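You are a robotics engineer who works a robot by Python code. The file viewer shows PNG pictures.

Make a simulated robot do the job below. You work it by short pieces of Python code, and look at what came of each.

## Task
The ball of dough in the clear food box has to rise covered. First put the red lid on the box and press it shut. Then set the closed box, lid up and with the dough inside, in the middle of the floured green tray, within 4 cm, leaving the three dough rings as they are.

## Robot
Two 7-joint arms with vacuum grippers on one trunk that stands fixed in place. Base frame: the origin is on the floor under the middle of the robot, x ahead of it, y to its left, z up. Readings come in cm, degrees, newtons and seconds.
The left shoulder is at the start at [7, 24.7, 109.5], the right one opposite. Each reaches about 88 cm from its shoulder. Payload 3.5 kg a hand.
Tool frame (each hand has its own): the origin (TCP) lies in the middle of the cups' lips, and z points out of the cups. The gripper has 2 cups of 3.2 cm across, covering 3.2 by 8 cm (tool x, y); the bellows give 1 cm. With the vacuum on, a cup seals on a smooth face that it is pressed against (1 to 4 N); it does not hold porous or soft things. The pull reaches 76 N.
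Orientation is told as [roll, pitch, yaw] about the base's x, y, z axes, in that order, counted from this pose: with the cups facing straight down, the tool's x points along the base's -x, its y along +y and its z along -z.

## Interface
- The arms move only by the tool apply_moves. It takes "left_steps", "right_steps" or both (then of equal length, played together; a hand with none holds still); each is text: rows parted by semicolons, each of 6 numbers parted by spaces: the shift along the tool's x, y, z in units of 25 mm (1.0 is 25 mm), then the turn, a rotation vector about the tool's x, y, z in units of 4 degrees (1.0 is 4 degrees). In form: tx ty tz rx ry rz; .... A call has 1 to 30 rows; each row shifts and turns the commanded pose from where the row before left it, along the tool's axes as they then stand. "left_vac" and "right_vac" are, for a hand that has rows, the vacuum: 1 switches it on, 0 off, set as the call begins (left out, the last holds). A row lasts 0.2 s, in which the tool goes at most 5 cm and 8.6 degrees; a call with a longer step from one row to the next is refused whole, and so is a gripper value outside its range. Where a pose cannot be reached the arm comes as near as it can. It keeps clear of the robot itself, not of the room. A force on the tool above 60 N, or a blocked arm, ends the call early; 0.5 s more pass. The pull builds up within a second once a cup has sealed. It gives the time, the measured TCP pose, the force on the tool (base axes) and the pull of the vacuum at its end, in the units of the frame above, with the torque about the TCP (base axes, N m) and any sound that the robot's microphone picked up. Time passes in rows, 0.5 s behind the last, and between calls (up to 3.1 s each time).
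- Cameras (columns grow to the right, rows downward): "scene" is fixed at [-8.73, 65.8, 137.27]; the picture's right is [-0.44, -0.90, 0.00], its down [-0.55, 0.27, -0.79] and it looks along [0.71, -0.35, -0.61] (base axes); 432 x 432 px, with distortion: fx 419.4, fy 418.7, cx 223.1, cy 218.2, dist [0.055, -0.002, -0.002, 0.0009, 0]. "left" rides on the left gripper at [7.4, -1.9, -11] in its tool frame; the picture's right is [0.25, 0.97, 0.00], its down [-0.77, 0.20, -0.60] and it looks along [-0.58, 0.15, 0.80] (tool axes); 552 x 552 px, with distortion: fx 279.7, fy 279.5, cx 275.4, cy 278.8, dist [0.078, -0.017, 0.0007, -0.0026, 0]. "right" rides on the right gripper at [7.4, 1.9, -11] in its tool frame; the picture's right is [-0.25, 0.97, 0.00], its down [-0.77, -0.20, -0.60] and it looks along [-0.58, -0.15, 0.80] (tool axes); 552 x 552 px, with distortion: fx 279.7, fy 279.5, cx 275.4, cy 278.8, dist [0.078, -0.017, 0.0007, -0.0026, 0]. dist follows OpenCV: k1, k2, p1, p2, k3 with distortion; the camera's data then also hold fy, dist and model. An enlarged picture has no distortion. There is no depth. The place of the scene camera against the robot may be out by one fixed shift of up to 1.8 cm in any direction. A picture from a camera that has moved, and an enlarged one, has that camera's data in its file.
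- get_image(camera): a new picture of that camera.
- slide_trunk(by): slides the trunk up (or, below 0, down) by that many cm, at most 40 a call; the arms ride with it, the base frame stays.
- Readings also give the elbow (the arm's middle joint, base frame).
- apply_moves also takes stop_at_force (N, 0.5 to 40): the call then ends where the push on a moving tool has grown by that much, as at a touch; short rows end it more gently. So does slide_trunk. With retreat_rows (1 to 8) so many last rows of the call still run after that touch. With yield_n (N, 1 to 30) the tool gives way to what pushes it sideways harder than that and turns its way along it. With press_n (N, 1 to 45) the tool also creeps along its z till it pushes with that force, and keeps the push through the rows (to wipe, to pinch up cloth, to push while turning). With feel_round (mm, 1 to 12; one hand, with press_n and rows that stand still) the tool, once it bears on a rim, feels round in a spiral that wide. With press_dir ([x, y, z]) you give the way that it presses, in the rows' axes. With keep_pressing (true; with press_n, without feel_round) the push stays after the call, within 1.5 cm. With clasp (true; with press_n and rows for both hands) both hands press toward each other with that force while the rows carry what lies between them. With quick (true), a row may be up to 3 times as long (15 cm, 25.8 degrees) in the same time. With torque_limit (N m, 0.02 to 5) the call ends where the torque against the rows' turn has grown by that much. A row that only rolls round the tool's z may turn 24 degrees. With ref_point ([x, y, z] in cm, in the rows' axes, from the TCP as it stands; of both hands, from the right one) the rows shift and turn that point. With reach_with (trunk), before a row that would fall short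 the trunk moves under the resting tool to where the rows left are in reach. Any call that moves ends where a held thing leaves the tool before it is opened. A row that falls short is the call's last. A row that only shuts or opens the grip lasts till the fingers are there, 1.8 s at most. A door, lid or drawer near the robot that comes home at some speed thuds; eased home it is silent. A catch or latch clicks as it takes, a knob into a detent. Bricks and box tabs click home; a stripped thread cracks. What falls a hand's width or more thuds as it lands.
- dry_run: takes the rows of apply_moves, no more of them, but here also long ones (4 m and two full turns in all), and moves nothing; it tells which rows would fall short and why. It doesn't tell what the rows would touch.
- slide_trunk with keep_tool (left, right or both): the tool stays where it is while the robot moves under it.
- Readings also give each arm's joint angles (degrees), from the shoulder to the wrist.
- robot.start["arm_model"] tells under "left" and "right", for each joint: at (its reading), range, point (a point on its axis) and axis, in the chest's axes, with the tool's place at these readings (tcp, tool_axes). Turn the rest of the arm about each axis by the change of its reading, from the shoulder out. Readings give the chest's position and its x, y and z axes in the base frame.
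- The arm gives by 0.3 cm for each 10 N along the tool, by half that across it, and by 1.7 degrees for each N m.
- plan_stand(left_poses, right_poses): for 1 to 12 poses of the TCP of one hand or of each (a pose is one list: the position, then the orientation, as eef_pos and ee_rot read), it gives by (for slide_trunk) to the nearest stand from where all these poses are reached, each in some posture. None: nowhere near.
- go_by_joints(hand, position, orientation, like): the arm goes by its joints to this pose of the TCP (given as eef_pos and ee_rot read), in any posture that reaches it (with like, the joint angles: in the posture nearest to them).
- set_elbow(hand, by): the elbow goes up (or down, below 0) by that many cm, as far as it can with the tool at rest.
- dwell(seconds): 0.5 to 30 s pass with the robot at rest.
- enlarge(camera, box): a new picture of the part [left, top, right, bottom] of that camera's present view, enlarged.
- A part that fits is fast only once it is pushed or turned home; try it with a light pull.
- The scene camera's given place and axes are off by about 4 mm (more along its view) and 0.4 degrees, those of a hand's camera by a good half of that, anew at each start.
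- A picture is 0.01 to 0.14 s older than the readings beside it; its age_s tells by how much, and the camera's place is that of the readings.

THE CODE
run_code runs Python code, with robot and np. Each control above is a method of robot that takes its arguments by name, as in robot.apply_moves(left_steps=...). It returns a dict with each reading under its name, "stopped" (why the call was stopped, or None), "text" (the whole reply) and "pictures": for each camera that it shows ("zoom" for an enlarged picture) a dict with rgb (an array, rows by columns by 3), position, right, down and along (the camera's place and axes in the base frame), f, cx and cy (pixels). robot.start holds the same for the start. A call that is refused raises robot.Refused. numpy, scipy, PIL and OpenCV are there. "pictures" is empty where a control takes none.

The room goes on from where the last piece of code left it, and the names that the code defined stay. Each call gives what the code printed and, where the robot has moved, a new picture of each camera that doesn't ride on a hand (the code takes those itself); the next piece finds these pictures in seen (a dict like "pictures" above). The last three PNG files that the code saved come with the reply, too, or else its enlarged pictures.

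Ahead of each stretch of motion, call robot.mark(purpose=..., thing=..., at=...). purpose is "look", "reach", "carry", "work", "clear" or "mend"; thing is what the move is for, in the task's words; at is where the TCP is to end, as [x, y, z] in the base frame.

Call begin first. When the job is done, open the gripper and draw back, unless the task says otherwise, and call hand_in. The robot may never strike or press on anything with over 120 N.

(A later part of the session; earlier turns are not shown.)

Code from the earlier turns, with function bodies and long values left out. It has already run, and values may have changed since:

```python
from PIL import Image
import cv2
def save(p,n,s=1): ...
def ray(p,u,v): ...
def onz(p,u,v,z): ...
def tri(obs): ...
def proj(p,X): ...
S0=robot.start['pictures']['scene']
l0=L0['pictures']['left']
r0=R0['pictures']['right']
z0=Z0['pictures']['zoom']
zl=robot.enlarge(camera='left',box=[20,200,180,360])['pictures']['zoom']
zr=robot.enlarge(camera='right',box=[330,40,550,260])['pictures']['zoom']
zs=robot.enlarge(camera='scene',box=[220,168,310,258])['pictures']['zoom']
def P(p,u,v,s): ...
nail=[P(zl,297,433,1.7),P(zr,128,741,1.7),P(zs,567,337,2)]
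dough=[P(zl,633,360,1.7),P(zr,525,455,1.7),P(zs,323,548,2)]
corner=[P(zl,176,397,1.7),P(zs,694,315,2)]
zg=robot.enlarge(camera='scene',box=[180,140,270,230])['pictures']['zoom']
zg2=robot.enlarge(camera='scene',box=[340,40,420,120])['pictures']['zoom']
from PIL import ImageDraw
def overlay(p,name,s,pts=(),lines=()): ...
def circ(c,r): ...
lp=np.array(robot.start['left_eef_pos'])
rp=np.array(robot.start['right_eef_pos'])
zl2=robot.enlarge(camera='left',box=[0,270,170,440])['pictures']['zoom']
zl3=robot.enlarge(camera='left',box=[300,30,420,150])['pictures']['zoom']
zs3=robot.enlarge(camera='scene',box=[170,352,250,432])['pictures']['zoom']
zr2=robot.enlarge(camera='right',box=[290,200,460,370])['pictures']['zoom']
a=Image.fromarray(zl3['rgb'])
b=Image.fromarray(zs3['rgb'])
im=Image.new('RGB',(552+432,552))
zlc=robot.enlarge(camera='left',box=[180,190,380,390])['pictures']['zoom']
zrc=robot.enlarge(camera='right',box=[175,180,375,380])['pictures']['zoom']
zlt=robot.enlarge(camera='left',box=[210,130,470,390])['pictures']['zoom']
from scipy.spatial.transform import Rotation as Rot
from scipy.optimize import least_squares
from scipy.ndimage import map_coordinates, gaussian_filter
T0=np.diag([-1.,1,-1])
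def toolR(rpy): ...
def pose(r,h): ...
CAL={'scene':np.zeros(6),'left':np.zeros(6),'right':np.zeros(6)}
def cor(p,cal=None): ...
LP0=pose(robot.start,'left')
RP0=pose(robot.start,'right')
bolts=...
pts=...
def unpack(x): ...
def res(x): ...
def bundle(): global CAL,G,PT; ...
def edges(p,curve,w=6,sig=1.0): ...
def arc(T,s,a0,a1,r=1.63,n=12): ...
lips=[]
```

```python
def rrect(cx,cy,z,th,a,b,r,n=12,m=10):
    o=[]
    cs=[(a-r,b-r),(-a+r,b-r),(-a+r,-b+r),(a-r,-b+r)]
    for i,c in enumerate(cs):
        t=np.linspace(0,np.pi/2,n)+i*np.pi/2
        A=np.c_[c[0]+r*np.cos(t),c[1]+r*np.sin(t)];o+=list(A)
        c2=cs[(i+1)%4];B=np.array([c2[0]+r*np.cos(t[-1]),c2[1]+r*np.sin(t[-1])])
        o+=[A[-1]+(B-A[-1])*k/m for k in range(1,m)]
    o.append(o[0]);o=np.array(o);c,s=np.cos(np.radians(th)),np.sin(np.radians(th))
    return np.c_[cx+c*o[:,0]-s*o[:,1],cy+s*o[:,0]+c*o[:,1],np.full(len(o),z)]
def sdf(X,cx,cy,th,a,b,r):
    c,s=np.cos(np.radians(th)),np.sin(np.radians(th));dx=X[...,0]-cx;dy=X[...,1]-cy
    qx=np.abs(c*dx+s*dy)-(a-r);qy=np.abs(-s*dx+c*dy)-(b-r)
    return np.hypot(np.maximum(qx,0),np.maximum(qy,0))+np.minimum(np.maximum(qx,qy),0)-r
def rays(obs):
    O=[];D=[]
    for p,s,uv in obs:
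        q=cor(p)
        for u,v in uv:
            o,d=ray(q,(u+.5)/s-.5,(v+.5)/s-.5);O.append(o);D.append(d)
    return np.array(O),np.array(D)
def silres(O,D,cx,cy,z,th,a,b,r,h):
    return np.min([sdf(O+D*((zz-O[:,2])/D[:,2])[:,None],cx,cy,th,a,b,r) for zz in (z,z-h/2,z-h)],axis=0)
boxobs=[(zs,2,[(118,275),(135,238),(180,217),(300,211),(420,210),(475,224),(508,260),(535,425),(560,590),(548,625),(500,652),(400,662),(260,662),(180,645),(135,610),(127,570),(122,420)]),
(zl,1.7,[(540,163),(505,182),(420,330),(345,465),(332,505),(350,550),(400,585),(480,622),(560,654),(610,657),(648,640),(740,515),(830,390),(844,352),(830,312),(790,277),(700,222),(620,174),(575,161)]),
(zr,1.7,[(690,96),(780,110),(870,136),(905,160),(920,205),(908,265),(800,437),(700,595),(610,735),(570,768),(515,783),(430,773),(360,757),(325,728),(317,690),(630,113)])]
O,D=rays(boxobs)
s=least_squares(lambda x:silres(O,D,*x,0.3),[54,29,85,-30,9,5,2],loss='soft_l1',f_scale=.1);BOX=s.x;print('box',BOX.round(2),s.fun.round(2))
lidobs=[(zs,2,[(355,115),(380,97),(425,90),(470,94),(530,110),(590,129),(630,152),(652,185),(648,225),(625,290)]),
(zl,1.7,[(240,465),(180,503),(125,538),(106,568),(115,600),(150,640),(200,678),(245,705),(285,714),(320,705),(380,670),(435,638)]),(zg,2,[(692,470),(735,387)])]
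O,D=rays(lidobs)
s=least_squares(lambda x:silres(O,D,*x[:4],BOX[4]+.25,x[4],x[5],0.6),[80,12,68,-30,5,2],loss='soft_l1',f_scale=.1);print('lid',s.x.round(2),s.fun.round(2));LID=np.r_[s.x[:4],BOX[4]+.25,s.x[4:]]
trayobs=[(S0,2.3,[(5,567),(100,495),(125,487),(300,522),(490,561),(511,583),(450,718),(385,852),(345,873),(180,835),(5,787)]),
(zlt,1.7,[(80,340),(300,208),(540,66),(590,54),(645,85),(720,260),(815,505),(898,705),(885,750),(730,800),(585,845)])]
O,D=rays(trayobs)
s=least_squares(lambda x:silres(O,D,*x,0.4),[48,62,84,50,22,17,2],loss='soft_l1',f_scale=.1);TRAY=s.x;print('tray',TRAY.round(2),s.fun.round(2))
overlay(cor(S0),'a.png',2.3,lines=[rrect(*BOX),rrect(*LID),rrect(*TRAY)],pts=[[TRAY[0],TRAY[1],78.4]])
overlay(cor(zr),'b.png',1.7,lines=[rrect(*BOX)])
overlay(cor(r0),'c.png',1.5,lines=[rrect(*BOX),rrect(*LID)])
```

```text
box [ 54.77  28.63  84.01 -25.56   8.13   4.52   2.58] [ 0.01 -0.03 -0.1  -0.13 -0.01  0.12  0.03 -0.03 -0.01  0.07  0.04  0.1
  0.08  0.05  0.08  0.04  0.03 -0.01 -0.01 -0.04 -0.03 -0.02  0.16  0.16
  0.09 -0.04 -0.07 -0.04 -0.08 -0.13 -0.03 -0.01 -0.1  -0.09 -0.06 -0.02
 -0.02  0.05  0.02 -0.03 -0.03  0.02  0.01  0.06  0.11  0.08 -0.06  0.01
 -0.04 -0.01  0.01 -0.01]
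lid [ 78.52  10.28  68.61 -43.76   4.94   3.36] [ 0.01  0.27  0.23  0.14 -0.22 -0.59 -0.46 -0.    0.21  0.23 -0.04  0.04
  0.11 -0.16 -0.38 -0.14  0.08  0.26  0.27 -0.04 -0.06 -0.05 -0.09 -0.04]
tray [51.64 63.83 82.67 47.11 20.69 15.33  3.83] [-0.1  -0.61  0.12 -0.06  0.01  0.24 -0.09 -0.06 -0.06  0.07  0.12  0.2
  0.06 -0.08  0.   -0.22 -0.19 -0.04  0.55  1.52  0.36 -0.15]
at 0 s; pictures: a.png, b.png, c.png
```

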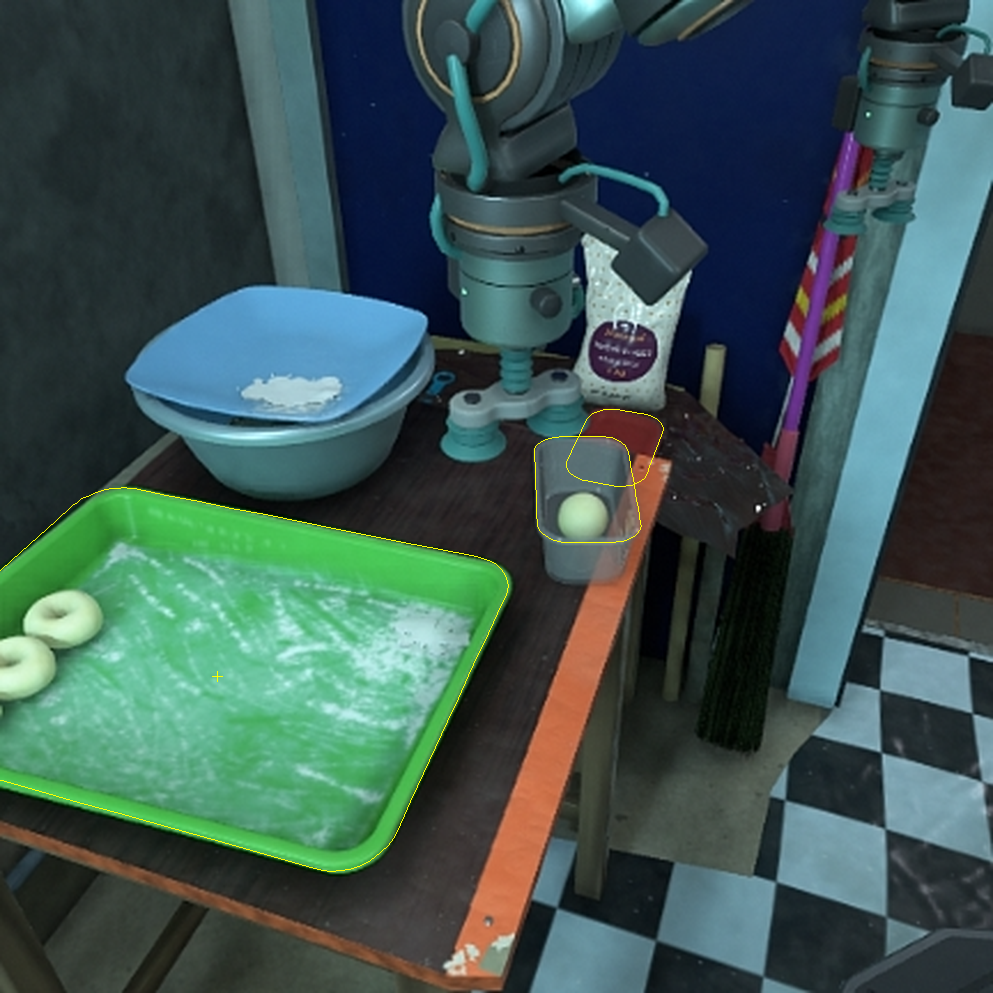

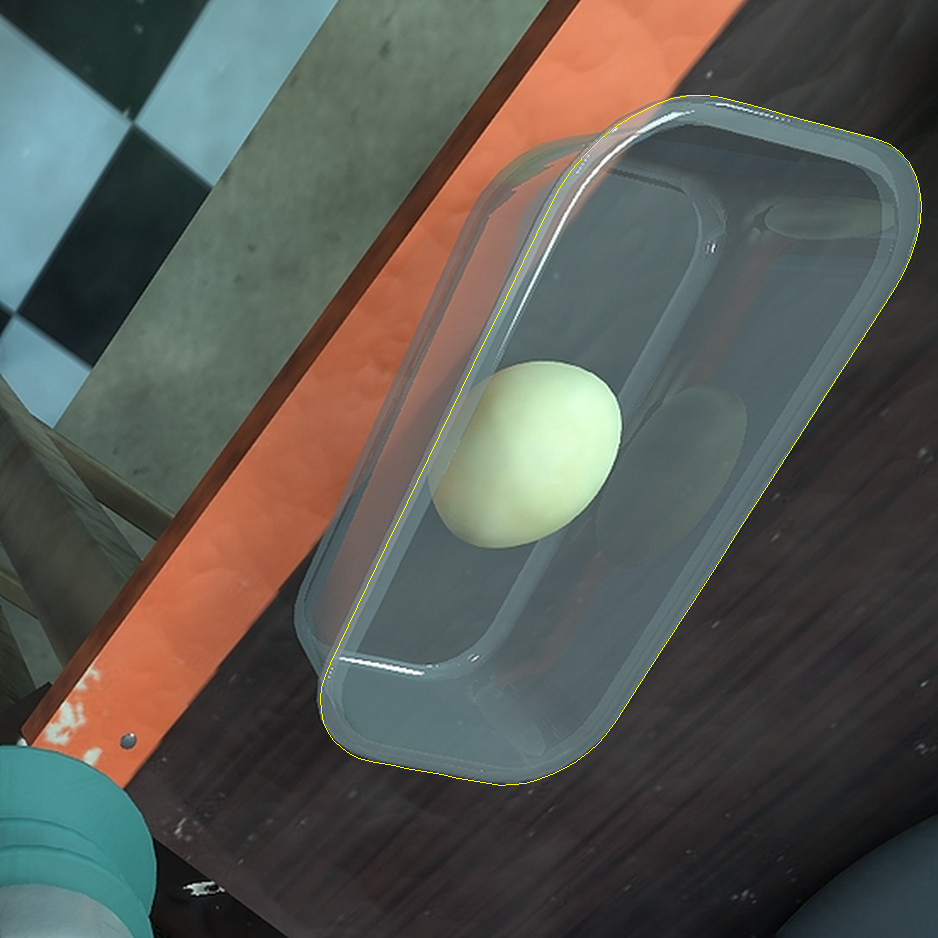

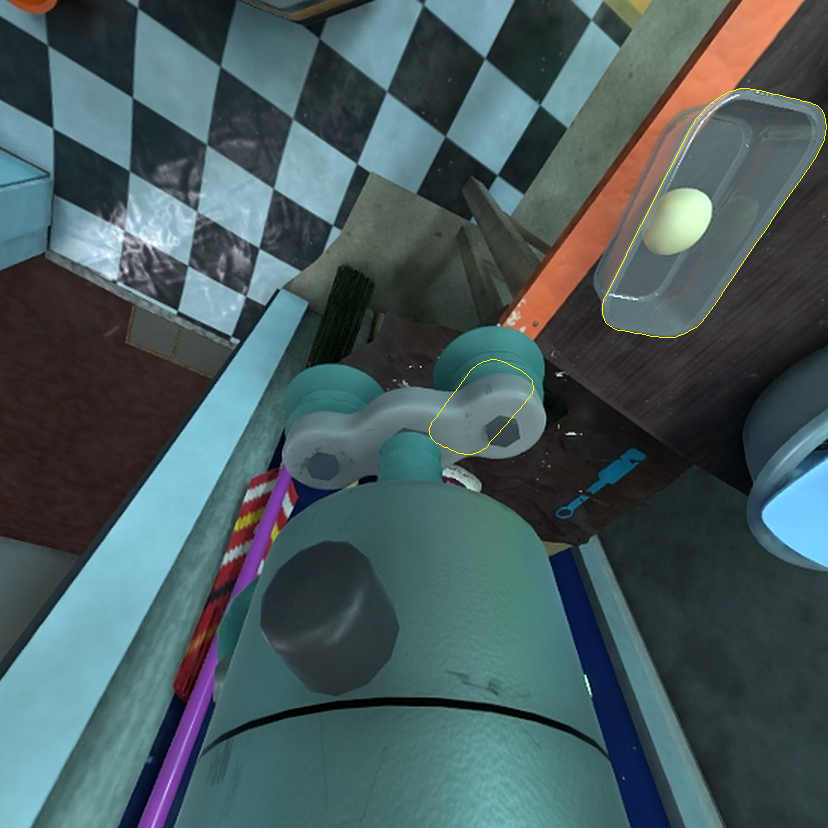

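```python
zl4=robot.enlarge(camera='left',box=[24,255,116,347])['pictures']['zoom'];zl4['cam']='left'
zs4=robot.enlarge(camera='scene',box=[236,156,308,228])['pictures']['zoom'];zs4['cam']='scene'
zr4=robot.enlarge(camera='right',box=[270,205,400,335])['pictures']['zoom'];zr4['cam']='right'
def bright(p,g=.6):
    q=dict(p);q['rgb']=(255*(p['rgb']/255.)**g).astype(np.uint8);return q
save(bright(zl4),'a.png',1.7);save(bright(zs4),'b.png',2);save(bright(zr4),'c.png',1.7)
for pos in ([78.5,10.3,68.6],[76,12,70],[74,14,71]):
  for yaw in (46,-134):
    for h in ('left','right'):
        try: print(pos,yaw,h,robot.plan_stand(**{h+'_poses':[pos+[0,0,yaw]]})['text'])
        except Exception as e: print(e)
```

```text
[78.5, 10.3, 68.6] 46 left by: None
[78.5, 10.3, 68.6] 46 right by: None
[78.5, 10.3, 68.6] -134 left by: None
[78.5, 10.3, 68.6] -134 right by: None
[76, 12, 70] 46 left by: None
[76, 12, 70] 46 right by: None
[76, 12, 70] -134 left by: None
[76, 12, 70] -134 right by: None
[74, 14, 71] 46 left by: None
[74, 14, 71] 46 right by: None
[74, 14, 71] -134 left by: None
[74, 14, 71] -134 right by: None
at 0 s; pictures: scene, a.png, b.png, c.png
```

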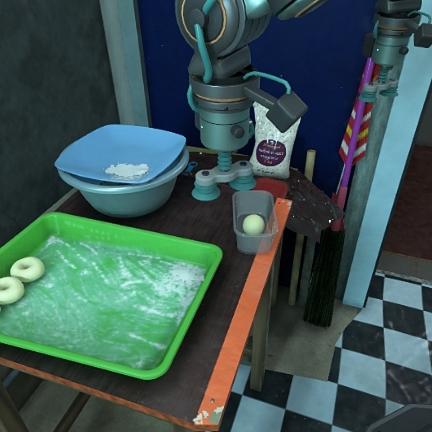

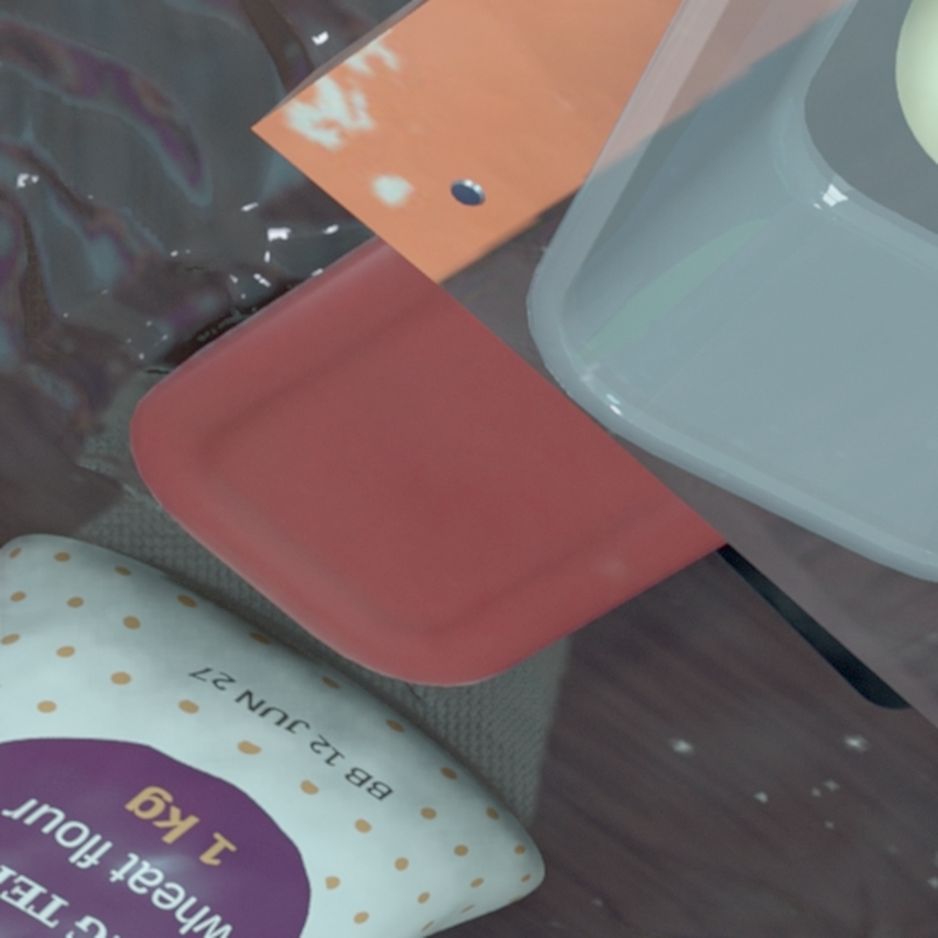

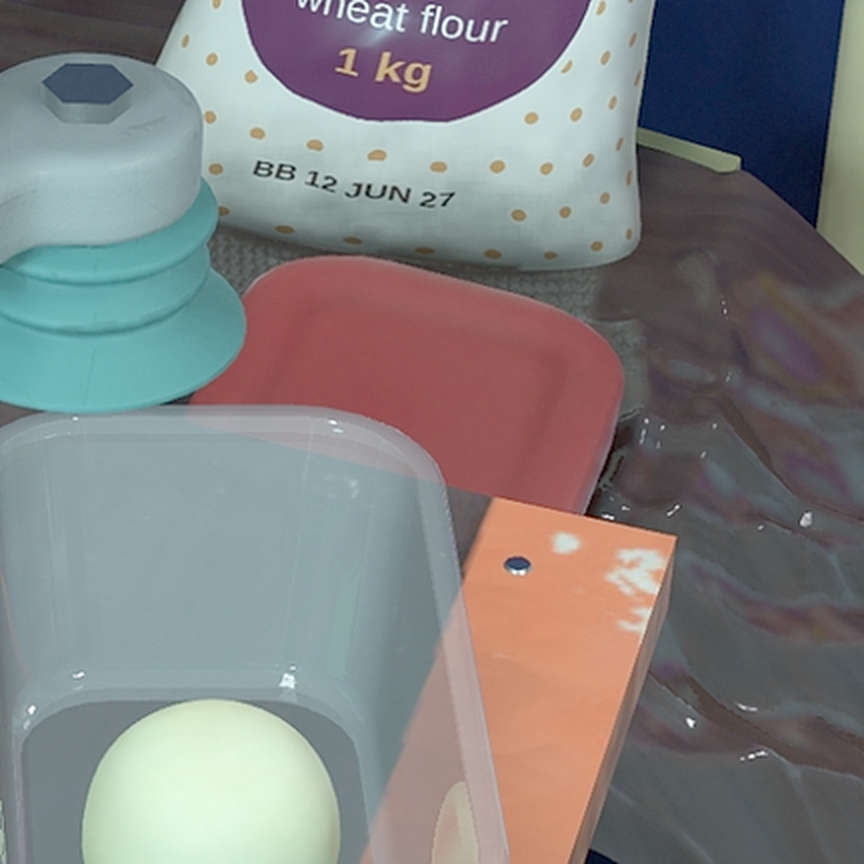

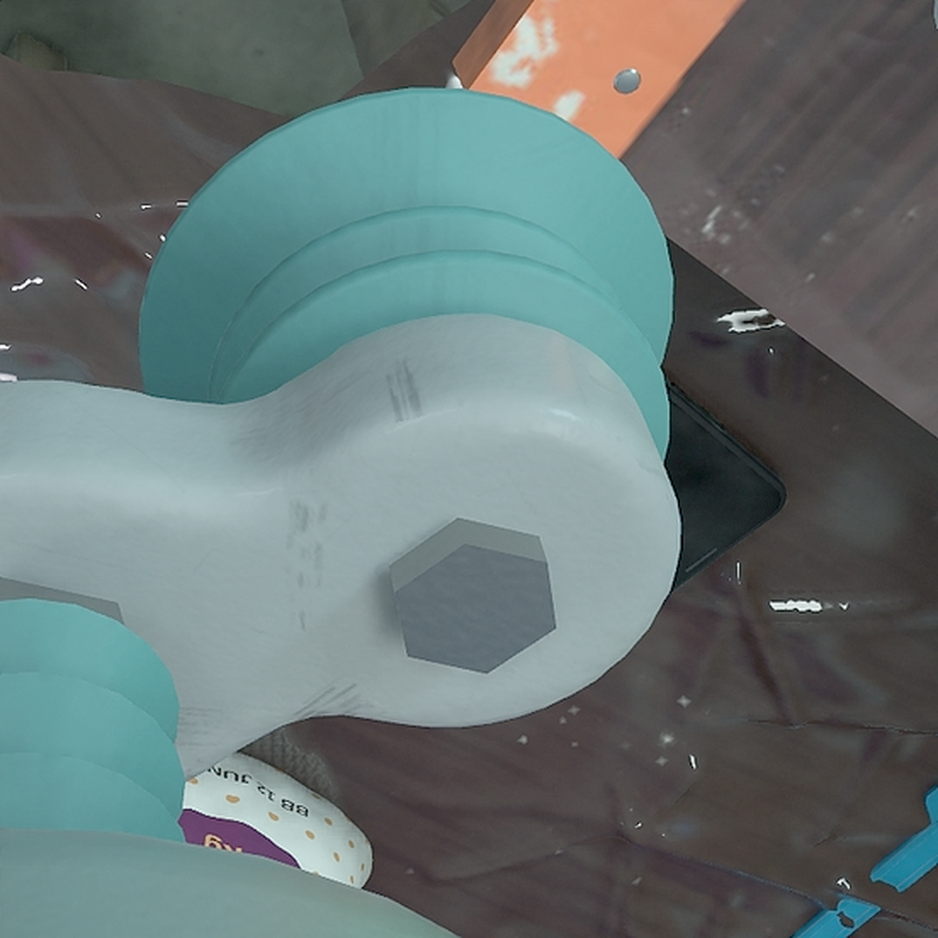

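```python
def redmask(p,thr=1.45):
    im=gaussian_filter(p['rgb'].astype(float),(.7,.7,0));r,g,b=im[...,0],im[...,1],im[...,2]
    return (r>thr*g)&(r>thr*b*.92)&(g<1.25*b)&(r>45)
def contour(m):
    cs,_=cv2.findContours(m.astype(np.uint8),cv2.RETR_EXTERNAL,cv2.CHAIN_APPROX_NONE);return max(cs,key=cv2.contourArea)[:,0,:].astype(float)
lidobs=[(zl4,1.7,[(378,237),(310,280),(240,326),(175,368),(143,399),(130,435),(140,478),(175,524),(240,581),(310,634),(370,668),(420,684),(465,686),(515,668),(580,630),(650,588),(722,547)]),
(zs4,2,[(193,398),(250,291),(275,268),(310,256),(355,254),(410,264),(480,284),(550,306),(595,330),(618,358),(624,392),(615,440),(600,480),(587,512)])]
for ob in lidobs:
    O,D=rays([ob]);print((O+D*((69-O[:,2])/D[:,2])[:,None])[:,:2].round(1).tolist())
def topview(p,z,x0,x1,y0,y1,s=10):
    xs=np.arange(x1,x0,-1/s);ys=np.arange(y1,y0,-1/s);Y,X=np.meshgrid(ys,xs)
    q=cor(p);W=np.c_[X.ravel(),Y.ravel(),np.full(X.size,z)];uv=proj(q,W)
    V=W-q['position'];bad=(V@q['along'])/np.linalg.norm(V,axis=1)<.55;uv[bad]=-10
    return cv2.remap(bright(p,.75)['rgb'],uv[:,0].reshape(X.shape).astype(np.float32),uv[:,1].reshape(X.shape).astype(np.float32),cv2.INTER_CUBIC)
Image.fromarray(np.hstack([topview(p,69,62,98,-6,28,12) for p in (zl4,zs4,zr4)])).save('a.png')
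Image.fromarray(np.hstack([topview(p,78,0,110,-10,100,4.5) for p in (l0,S0,r0)])).save('b.png')
O,D=rays(lidobs)
def tiltres(x,O,D,a,b,r,h=.5):
    R=Rot.from_euler('ZYX',x[3:6],degrees=True).as_matrix()
    return silres((O-x[:3])@R,D@R,0,0,0,0,a,b,r,h)
for b in (4.6,4.8,5.0,5.2):
    s=least_squares(lambda x:tiltres(x,O,D,b+3.6,b,x[6]),[78,11,69,-44,0,0,3]);print(b,s.x.round(2),np.sqrt(np.mean(s.fun**2)).round(3))
print(tri([(cor(p),u,v) for p,u,v in [P(zl4,682,746,1.7),P(zr4,574,710,1.7)]]),tri([(cor(p),u,v) for p,u,v in [P(zl4,856,743,1.7),P(zr4,574,710,1.7)]]),tri([(cor(p),u,v) for p,u,v in [P(zl4,762,797,1.7),P(zr4,523,740,1.7)]]))
```

```text
[[72.0, 9.5], [73.6, 7.8], [75.4, 6.1], [77.1, 4.4], [78.3, 3.5], [79.5, 3.0], [80.9, 3.0], [82.2, 3.4], [83.8, 4.5], [85.3, 5.8], [86.1, 7.0], [86.4, 8.1], [86.2, 9.2], [85.3, 10.4], [83.5, 12.1], [81.6, 13.9], [79.8, 15.7]]
[[82.0, 13.5], [85.6, 9.9], [86.3, 8.8], [86.4, 7.7], [86.0, 6.6], [84.9, 5.6], [83.3, 4.5], [81.7, 3.5], [80.3, 3.1], [78.9, 3.3], [77.6, 4.0], [75.9, 5.3], [74.6, 6.5], [73.6, 7.5]]
4.6 [ 77.74  10.07  70.44 -41.87  10.1    7.84   3.38] 0.145
4.8 [ 78.57   9.74  69.22 -42.6    6.46   7.38   3.54] 0.077
5.0 [ 78.94  10.15  67.29 -45.83  -5.62   5.91   3.26] 0.047
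5.2 [ 79.82  10.25  64.94 -50.   -20.16   3.09   3.07] 0.049
(array([85.65, 15.2 , 71.03]), [0.7, 0.7]) (array([92.  , 15.97, 64.69]), [0.53, 0.53]) (array([92.36, 14.13, 66.05]), [0.01, 0.01])
at 0 s; pictures: a.png, b.png
```

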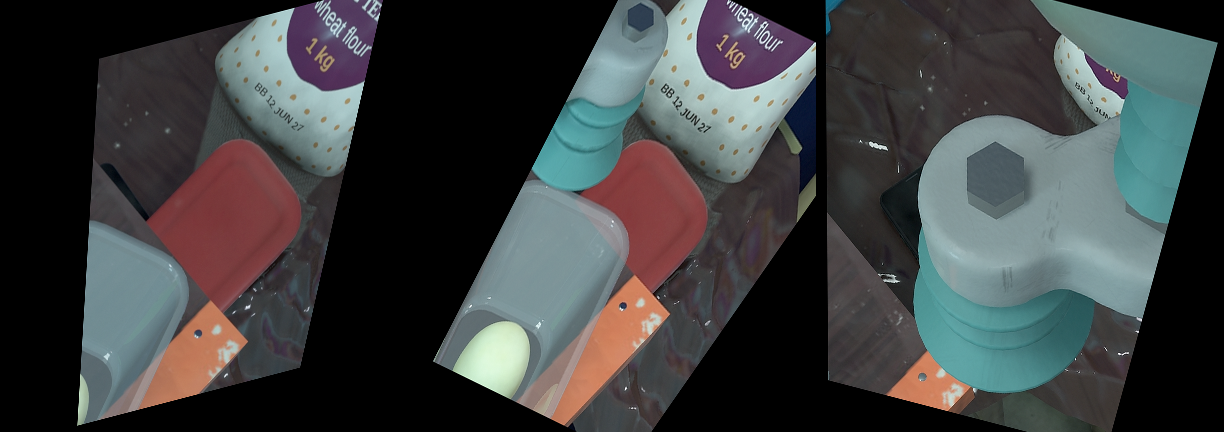

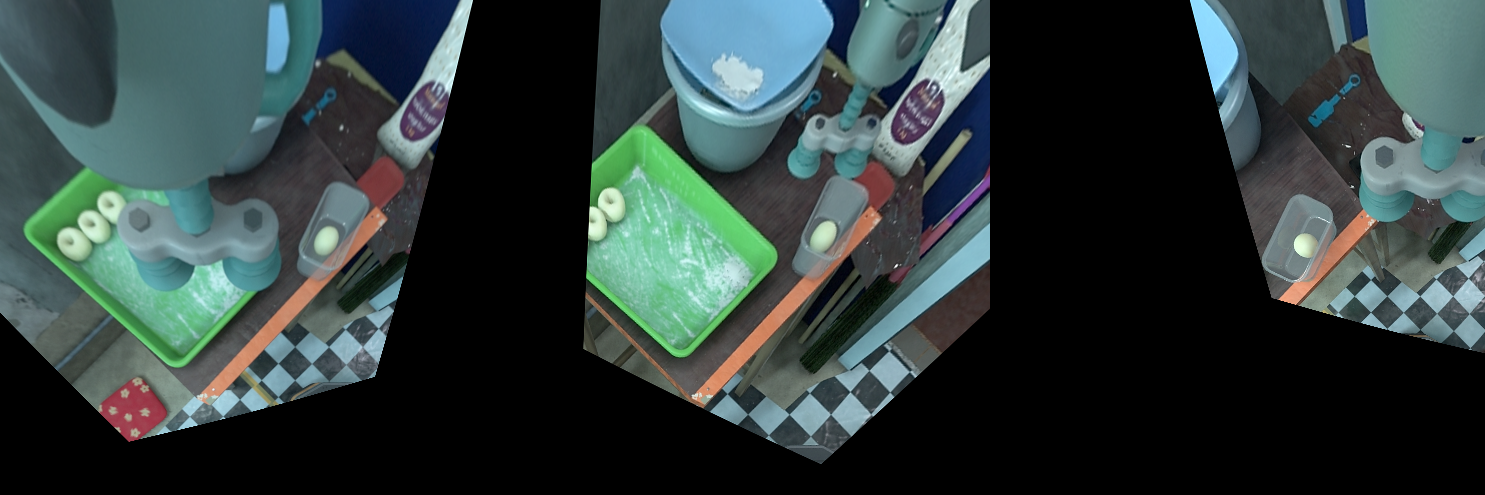

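```python
AM=robot.start['arm_model']
def fk(h,q,chest=(0.03,0.1,109.47)):
    m=AM[h];R=np.eye(3);t=np.zeros(3);Ps=[]
    for i in range(7):
        p=np.array(m['point'][i]);a=np.array(m['axis'][i]);a=a/np.linalg.norm(a)
        Ps.append(R@p+t+chest)
        Ri=Rot.from_rotvec(a*np.radians(q[i]-m['at'][i])).as_matrix()
        t=t+R@(p-Ri@p);R=R@Ri
    return R@np.array(m['tcp'])+t+chest,R@np.array(m['tool_axes']).T,np.array(Ps)
q=np.array(AM['left']['at'])
for e in (2,5,10,15,20,25,30,40):
    q[3]=e;t,R,Ps=fk('left',q);print(e,np.linalg.norm(Ps[5]-Ps[1]).round(2))
def rpy(R): return Rot.from_matrix(R@T0).as_euler('xyz',degrees=True)
def leanR(yaw,lean,az):
    # tool z leans toward azimuth az
    ax=np.array([np.sin(np.radians(az)),-np.cos(np.radians(az)),0])
    return Rot.from_rotvec(ax*np.radians(lean)).as_matrix()@toolR([0,0,yaw])
for pos in ([78,10.4,68],[76,12.4,68]):
  for lean in (0,4,8,12,16,20,25):
    R=leanR(45,lean,-11.5)
    print(pos,lean,robot.plan_stand(left_poses=[pos+list(rpy(R))])['text'])
for x in (70,71,72,73,74):
    print(x,robot.plan_stand(left_poses=[[x,14,68,0,0,45]])['text'])
print(robot.plan_stand(left_poses=[[54.8,28.6,84,0,0,64.4],[51.6,63.8,85,0,0,64]])['text'])
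```

```text
2 67.83
5 67.94
10 68.02
15 67.97
20 67.79
25 67.49
30 67.05
40 65.81
[78, 10.4, 68] 0 by: None
[78, 10.4, 68] 4 by: None
[78, 10.4, 68] 8 by: None
[78, 10.4, 68] 12 by: None
[78, 10.4, 68] 16 by: None
[78, 10.4, 68] 20 by: None
[78, 10.4, 68] 25 by: -20.0
[76, 12.4, 68] 0 by: None
[76, 12.4, 68] 4 by: None
[76, 12.4, 68] 8 by: None
[76, 12.4, 68] 12 by: None
[76, 12.4, 68] 16 by: -20.0
[76, 12.4, 68] 20 by: -20.0
[76, 12.4, 68] 25 by: -20.0
70 by: -20.0
71 by: -20.0
72 by: None
73 by: None
74 by: None
by: 0.0
at 0 s; pictures: scene
```

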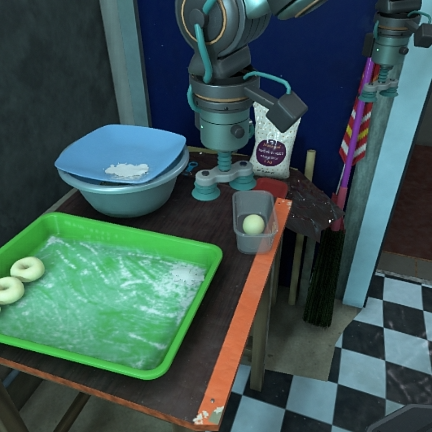

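```python
def rows_from(poses,start):
    t,R=start;out=[]
    for t2,R2 in poses:
        d=R.T@(np.array(t2)-t)/2.5;w=np.degrees(Rot.from_matrix(R.T@R2).as_rotvec())/4
        out.append(' '.join('%.4f'%v for v in np.r_[d,w]));t,R=np.array(t2,float),R2
    return '; '.join(out)
for x in (70,72,73,74,75,78):
    r=robot.dry_run(left_steps=rows_from([([50,35,100],toolR([0,0,20])),([x,24.7,90.5],toolR([0,0,45]))],LP0))
    print(x,r['text'])
print(r.keys())
```

```text
70 every row is in reach
72 every row is in reach
73 every row is in reach
74 every row is in reach
75 every row is in reach
78 left hand would fall short: row 2 (row 2: the arm is stretched; short by 1.7 cm and 1.0 degrees; no clear posture reaches the last pose from here; it does with the tool turned by [0.0, -30.0, 0.0] degrees about the base axes; with reach_with the robot looks for a place from which the rows are in reach)
dict_keys(['stopped', 'text', 'left hand would fall short', 'pictures'])
at 0 s; pictures: scene
```

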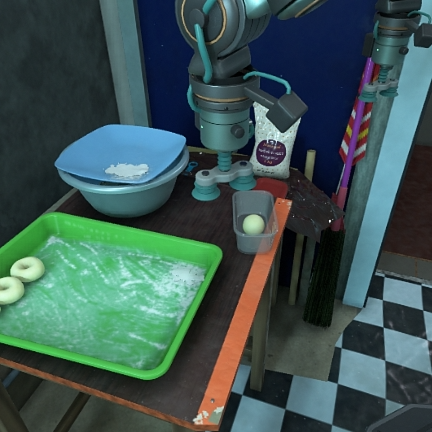

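```python
def C(o): return [(cor(p),u,v) for p,u,v in o]
print('broom foot',tri(C([P(S0,727,750,2.3),P(r0,355,270,1.5)])))
print('frame foot',tri(C([P(S0,835,706,2.3),P(r0,280,290,1.5)])))
print('flag tip',tri(C([P(S0,793,375,2.3),P(r0,297,492,1.5)])),tri(C([P(S0,838,357,2.3),P(r0,250,472,1.5)])))
print('bag top',tri(C([P(S0,583,240,2.3),P(zl2,50,815,1.7)])))
print('table far edge',onz(*C([P(zr2,410,208,1.7)])[0],78),onz(*C([P(zr2,930,600,1.7)])[0],78))
print('phone corner',tri(C([P(zl4,895,708,1.7),P(zr4,785,500,1.7)])))
print('bowl near',onz(*C([P(r0,748,490,1.5)])[0],88),onz(*C([P(S0,290,440,2.3)])[0],88))
def camat(h,t,R):
    p0=cor(l0 if h=='left' else r0);t0,R0_=LP0 if h=='left' else RP0;M=R@R0_.T;q=dict(p0)
    q['position']=np.array(t)+M@(p0['position']-t0)
    for k in('right','down','along'): q[k]=M@p0[k]
    return q
def preview(h,t,R,lines):
    q=camat(h,t,R);im=Image.fromarray(q['rgb']).copy();dr=ImageDraw.Draw(im)
    for L in lines: dr.line([tuple(a) for a in proj(q,L)],fill='red',width=2)
    return np.array(im)
Ls=[rrect(*BOX),rrect(*LID)]
Image.fromarray(np.vstack([np.hstack([preview('right',np.array(t)+[0,0,dz],toolR(r),Ls) for t,r in (([48,-6,107.5],[0,0,0]),([48,-6,110],[15,0,0]),([50,-5,112],[20,-10,0]))]) for dz in(0,-21)])).save('a.png')
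Image.fromarray(np.hstack([preview('left',t,toolR(r),Ls) for t,r in (([53,30,102],[0,0,25]),([60,25,100],[0,0,35]),([72,15,96],[0,0,45]))])).save('b.png')
```

```text
broom foot (array([ 74.35, -14.93,  -0.58]), [0.54, 0.54])
frame foot (array([ 73.88, -37.4 ,   0.39]), [0.05, 0.05])
flag tip (array([ 89.1 , -24.92,  65.28]), [1.44, 1.44]) (array([ 78.89, -24.83,  72.13]), [0.48, 0.48])
bag top (array([93.06,  7.88, 89.72]), [0.05, 0.05])
table far edge [65.94735064 18.14802077 78.        ] [86.46387402 34.86568445 78.        ]
phone corner (array([78.17, 21.67, 73.71]), [0.4, 0.4])
bowl near [80.22560293 34.43099136 88.        ] [67.94812193 52.03329652 88.        ]
at 0 s; pictures: a.png, b.png
```

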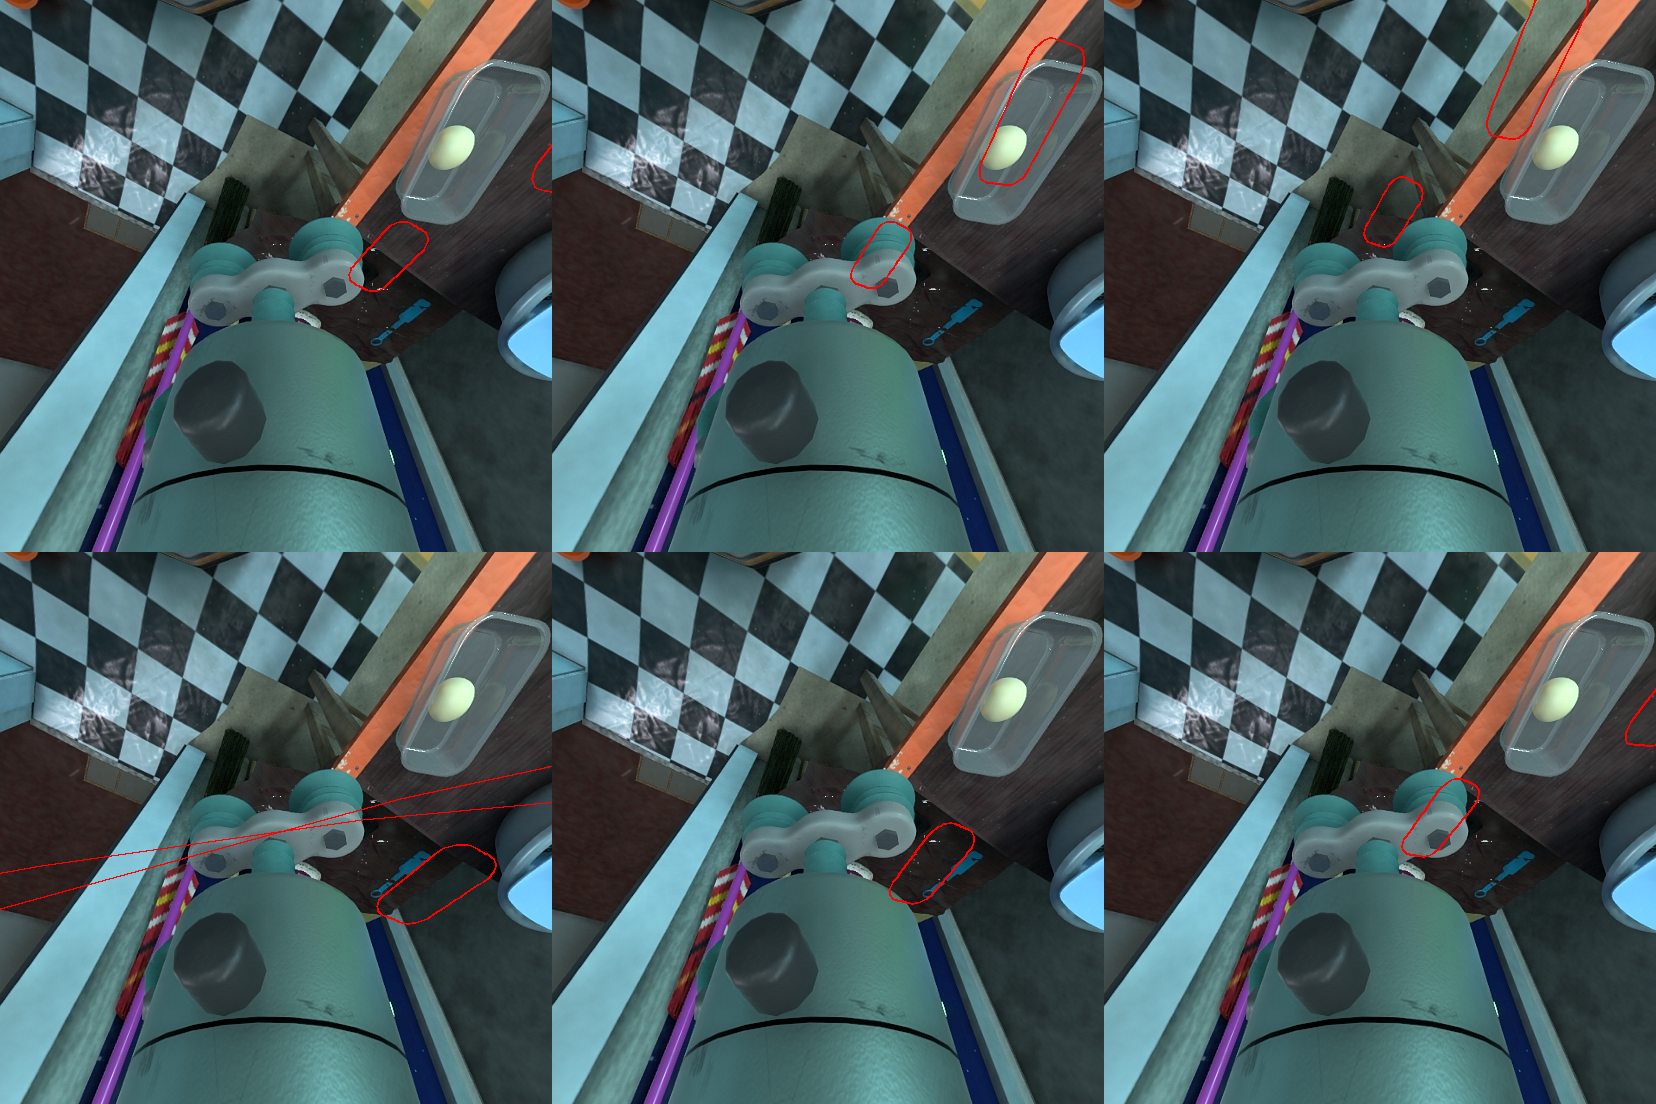

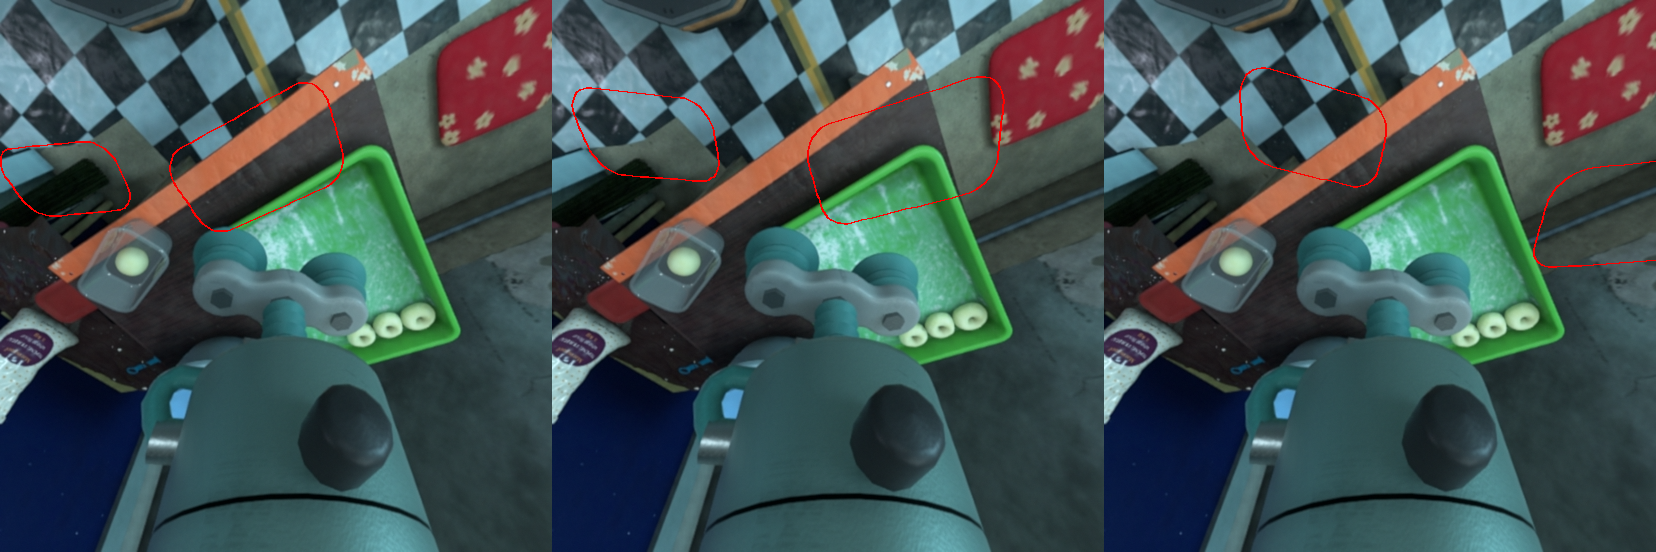

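```python
from scipy.interpolate import CubicSpline, PchipInterpolator
def path(start,ways,vmax=4.2,wmax=7,nmin=3):
    Ps=np.array([start[0]]+[w[0] for w in ways],float);R0=start[1]
    W=np.array([np.zeros(3)]+[Rot.from_matrix(w[1]@R0.T).as_rotvec() for w in ways])
    seg=np.maximum(np.linalg.norm(np.diff(Ps,axis=0),axis=1)/vmax,np.degrees(np.linalg.norm(np.diff(W,axis=0),axis=1))/wmax)
    u=np.r_[0,np.cumsum(seg)];fp=PchipInterpolator(u,Ps);fw=PchipInterpolator(u,W)
    n=max(nmin,int(np.ceil(u[-1])))
    while True:
        k=np.arange(n)+.5;v=np.minimum(1,np.minimum(k,n-k)/2.5);s=np.cumsum(v)/v.sum()*u[-1]
        pp=fp(np.r_[0,s]);ww=fw(np.r_[0,s])
        if np.linalg.norm(np.diff(pp,axis=0),axis=1).max()<=vmax*1.1 and np.degrees(np.linalg.norm(np.diff(ww,axis=0),axis=1)).max()<=wmax*1.1: break
        n+=1
    return [(p,Rot.from_rotvec(w).as_matrix()@R0) for p,w in zip(pp[1:],ww[1:])]
def snap(cam,box=None):
    p=robot.get_image(camera=cam)['pictures'][cam] if box is None else robot.enlarge(camera=cam,box=[int(b) for b in box])['pictures']['zoom']
    p['cam']=cam;return p
def zoom_on(p,X,m=1.25):
    uv=proj(cor(p),X);c=(uv.max(0)+uv.min(0))/2;N=p['rgb'].shape[0];h=int(min(max((uv.max(0)-uv.min(0)).max()*m/2,N/12),N/2))
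    c=np.clip(c,h,N-h).astype(int);return snap(p['cam'],[c[0]-h,c[1]-h,c[0]+h,c[1]+h])
Lg=(np.array([60,25,100.]),toolR([0,0,35]));Rg=(np.array([48,-6,110.]),toolR([15,0,0]))
pl=path(LP0,[Lg]);pr=path(RP0,[Rg],nmin=len(pl))
print(len(pl),len(pr))
d=robot.dry_run(left_steps=rows_from(pl,LP0),right_steps=rows_from(pr,RP0));print(d['text'])
if 'every row' in d['text']:
    robot.mark(purpose='reach',thing='red lid',at=[60,25,100])
    r=robot.apply_moves(left_steps=rows_from(pl,LP0),right_steps=rows_from(pr,RP0));print(r['text'])
    LP1=pose(r,'left');RP1=pose(r,'right')
    l1=snap('left');r1=snap('right');s1=snap('scene')
    overlay(cor(l1),'a.png',1.7,lines=Ls);overlay(cor(r1),'b.png',1.7,lines=Ls)
```

```text
11 11
every row is in reach
t: 2.7
left_eef_pos: [60.06, 24.96, 99.84]
left_ee_rot: [0.2, 0.1, 34.8]
left_force: [-1.5, 0.5, -0.7]
left_moment: [0.01, 0.03, 0.04]
left_pull: 0.0
left_joint angles: [140.1, -9.3, -17.6, 87.0, -30.2, -52.0, 51.2]
left_elbow: [31.9, 19.98, 134.79]
right_eef_pos: [48.06, -6.14, 109.91]
right_ee_rot: [15.3, 0.1, 0.0]
right_force: [-0.4, 0.4, -1.2]
right_moment: [-0.01, 0.0, 0.02]
right_pull: 0.1
right_joint angles: [136.8, 22.2, 71.1, 100.3, 62.9, -44.7, -2.5]
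right_elbow: [31.24, -35.22, 133.88]
left joints allow a turn about the tool's z of: [100.0, -180.0]
right joints allow a turn about the tool's z of: [180.0, -200.0]
trunk travel left (down, up): [-59.1, 24.9]
chest position: [0.05, 0.08, 109.47]
chest axes: [[1.0, 0.0001, -0.0003], [-0.0001, 1.0, 0.0], [0.0003, 0.0, 1.0]]
at 3 s; pictures: scene, a.png, b.png
```

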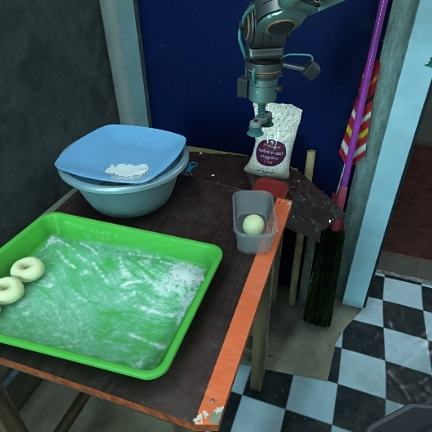

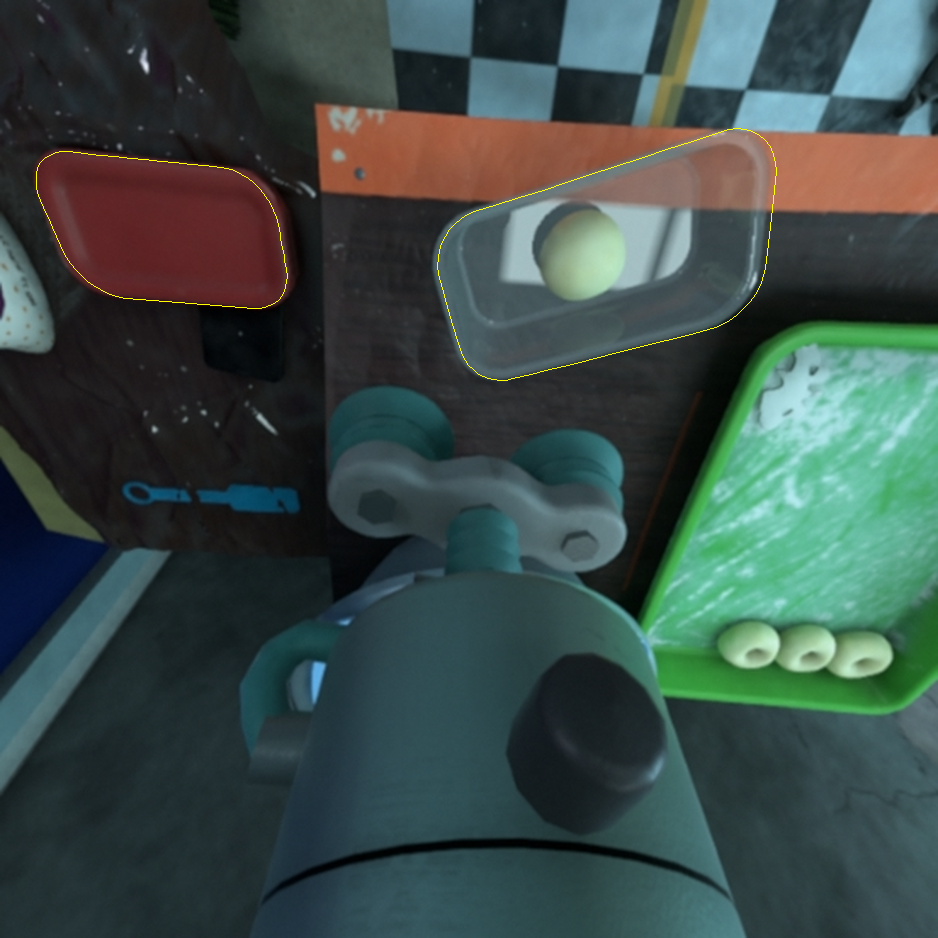

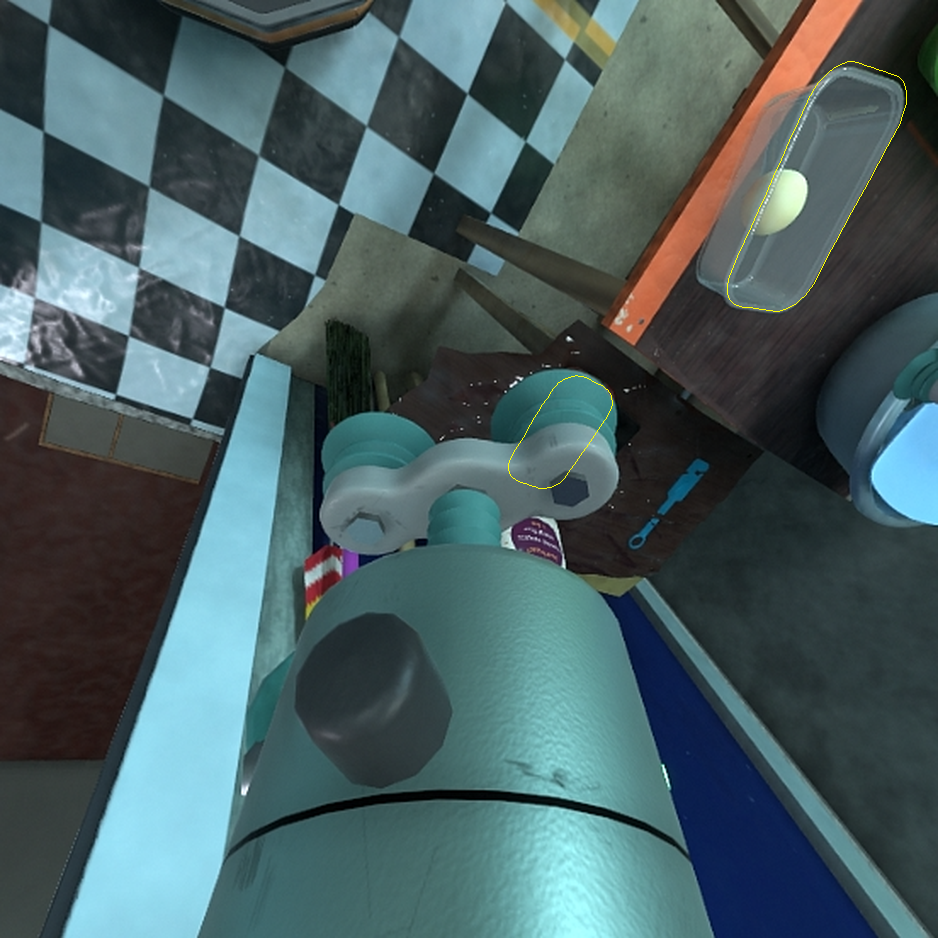

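```python
zl5=zoom_on(l1,rrect(*LID),1.35);zl6=zoom_on(l1,rrect(*BOX),1.2)
zl7=snap('left',[340,180,552,392])
save(bright(zl5),'a.png',1.7);save(bright(zl6,.8),'b.png',1.7);save(bright(zl7),'c.png',1.7)
```

```text
at 3 s; pictures: a.png, b.png, c.png
```

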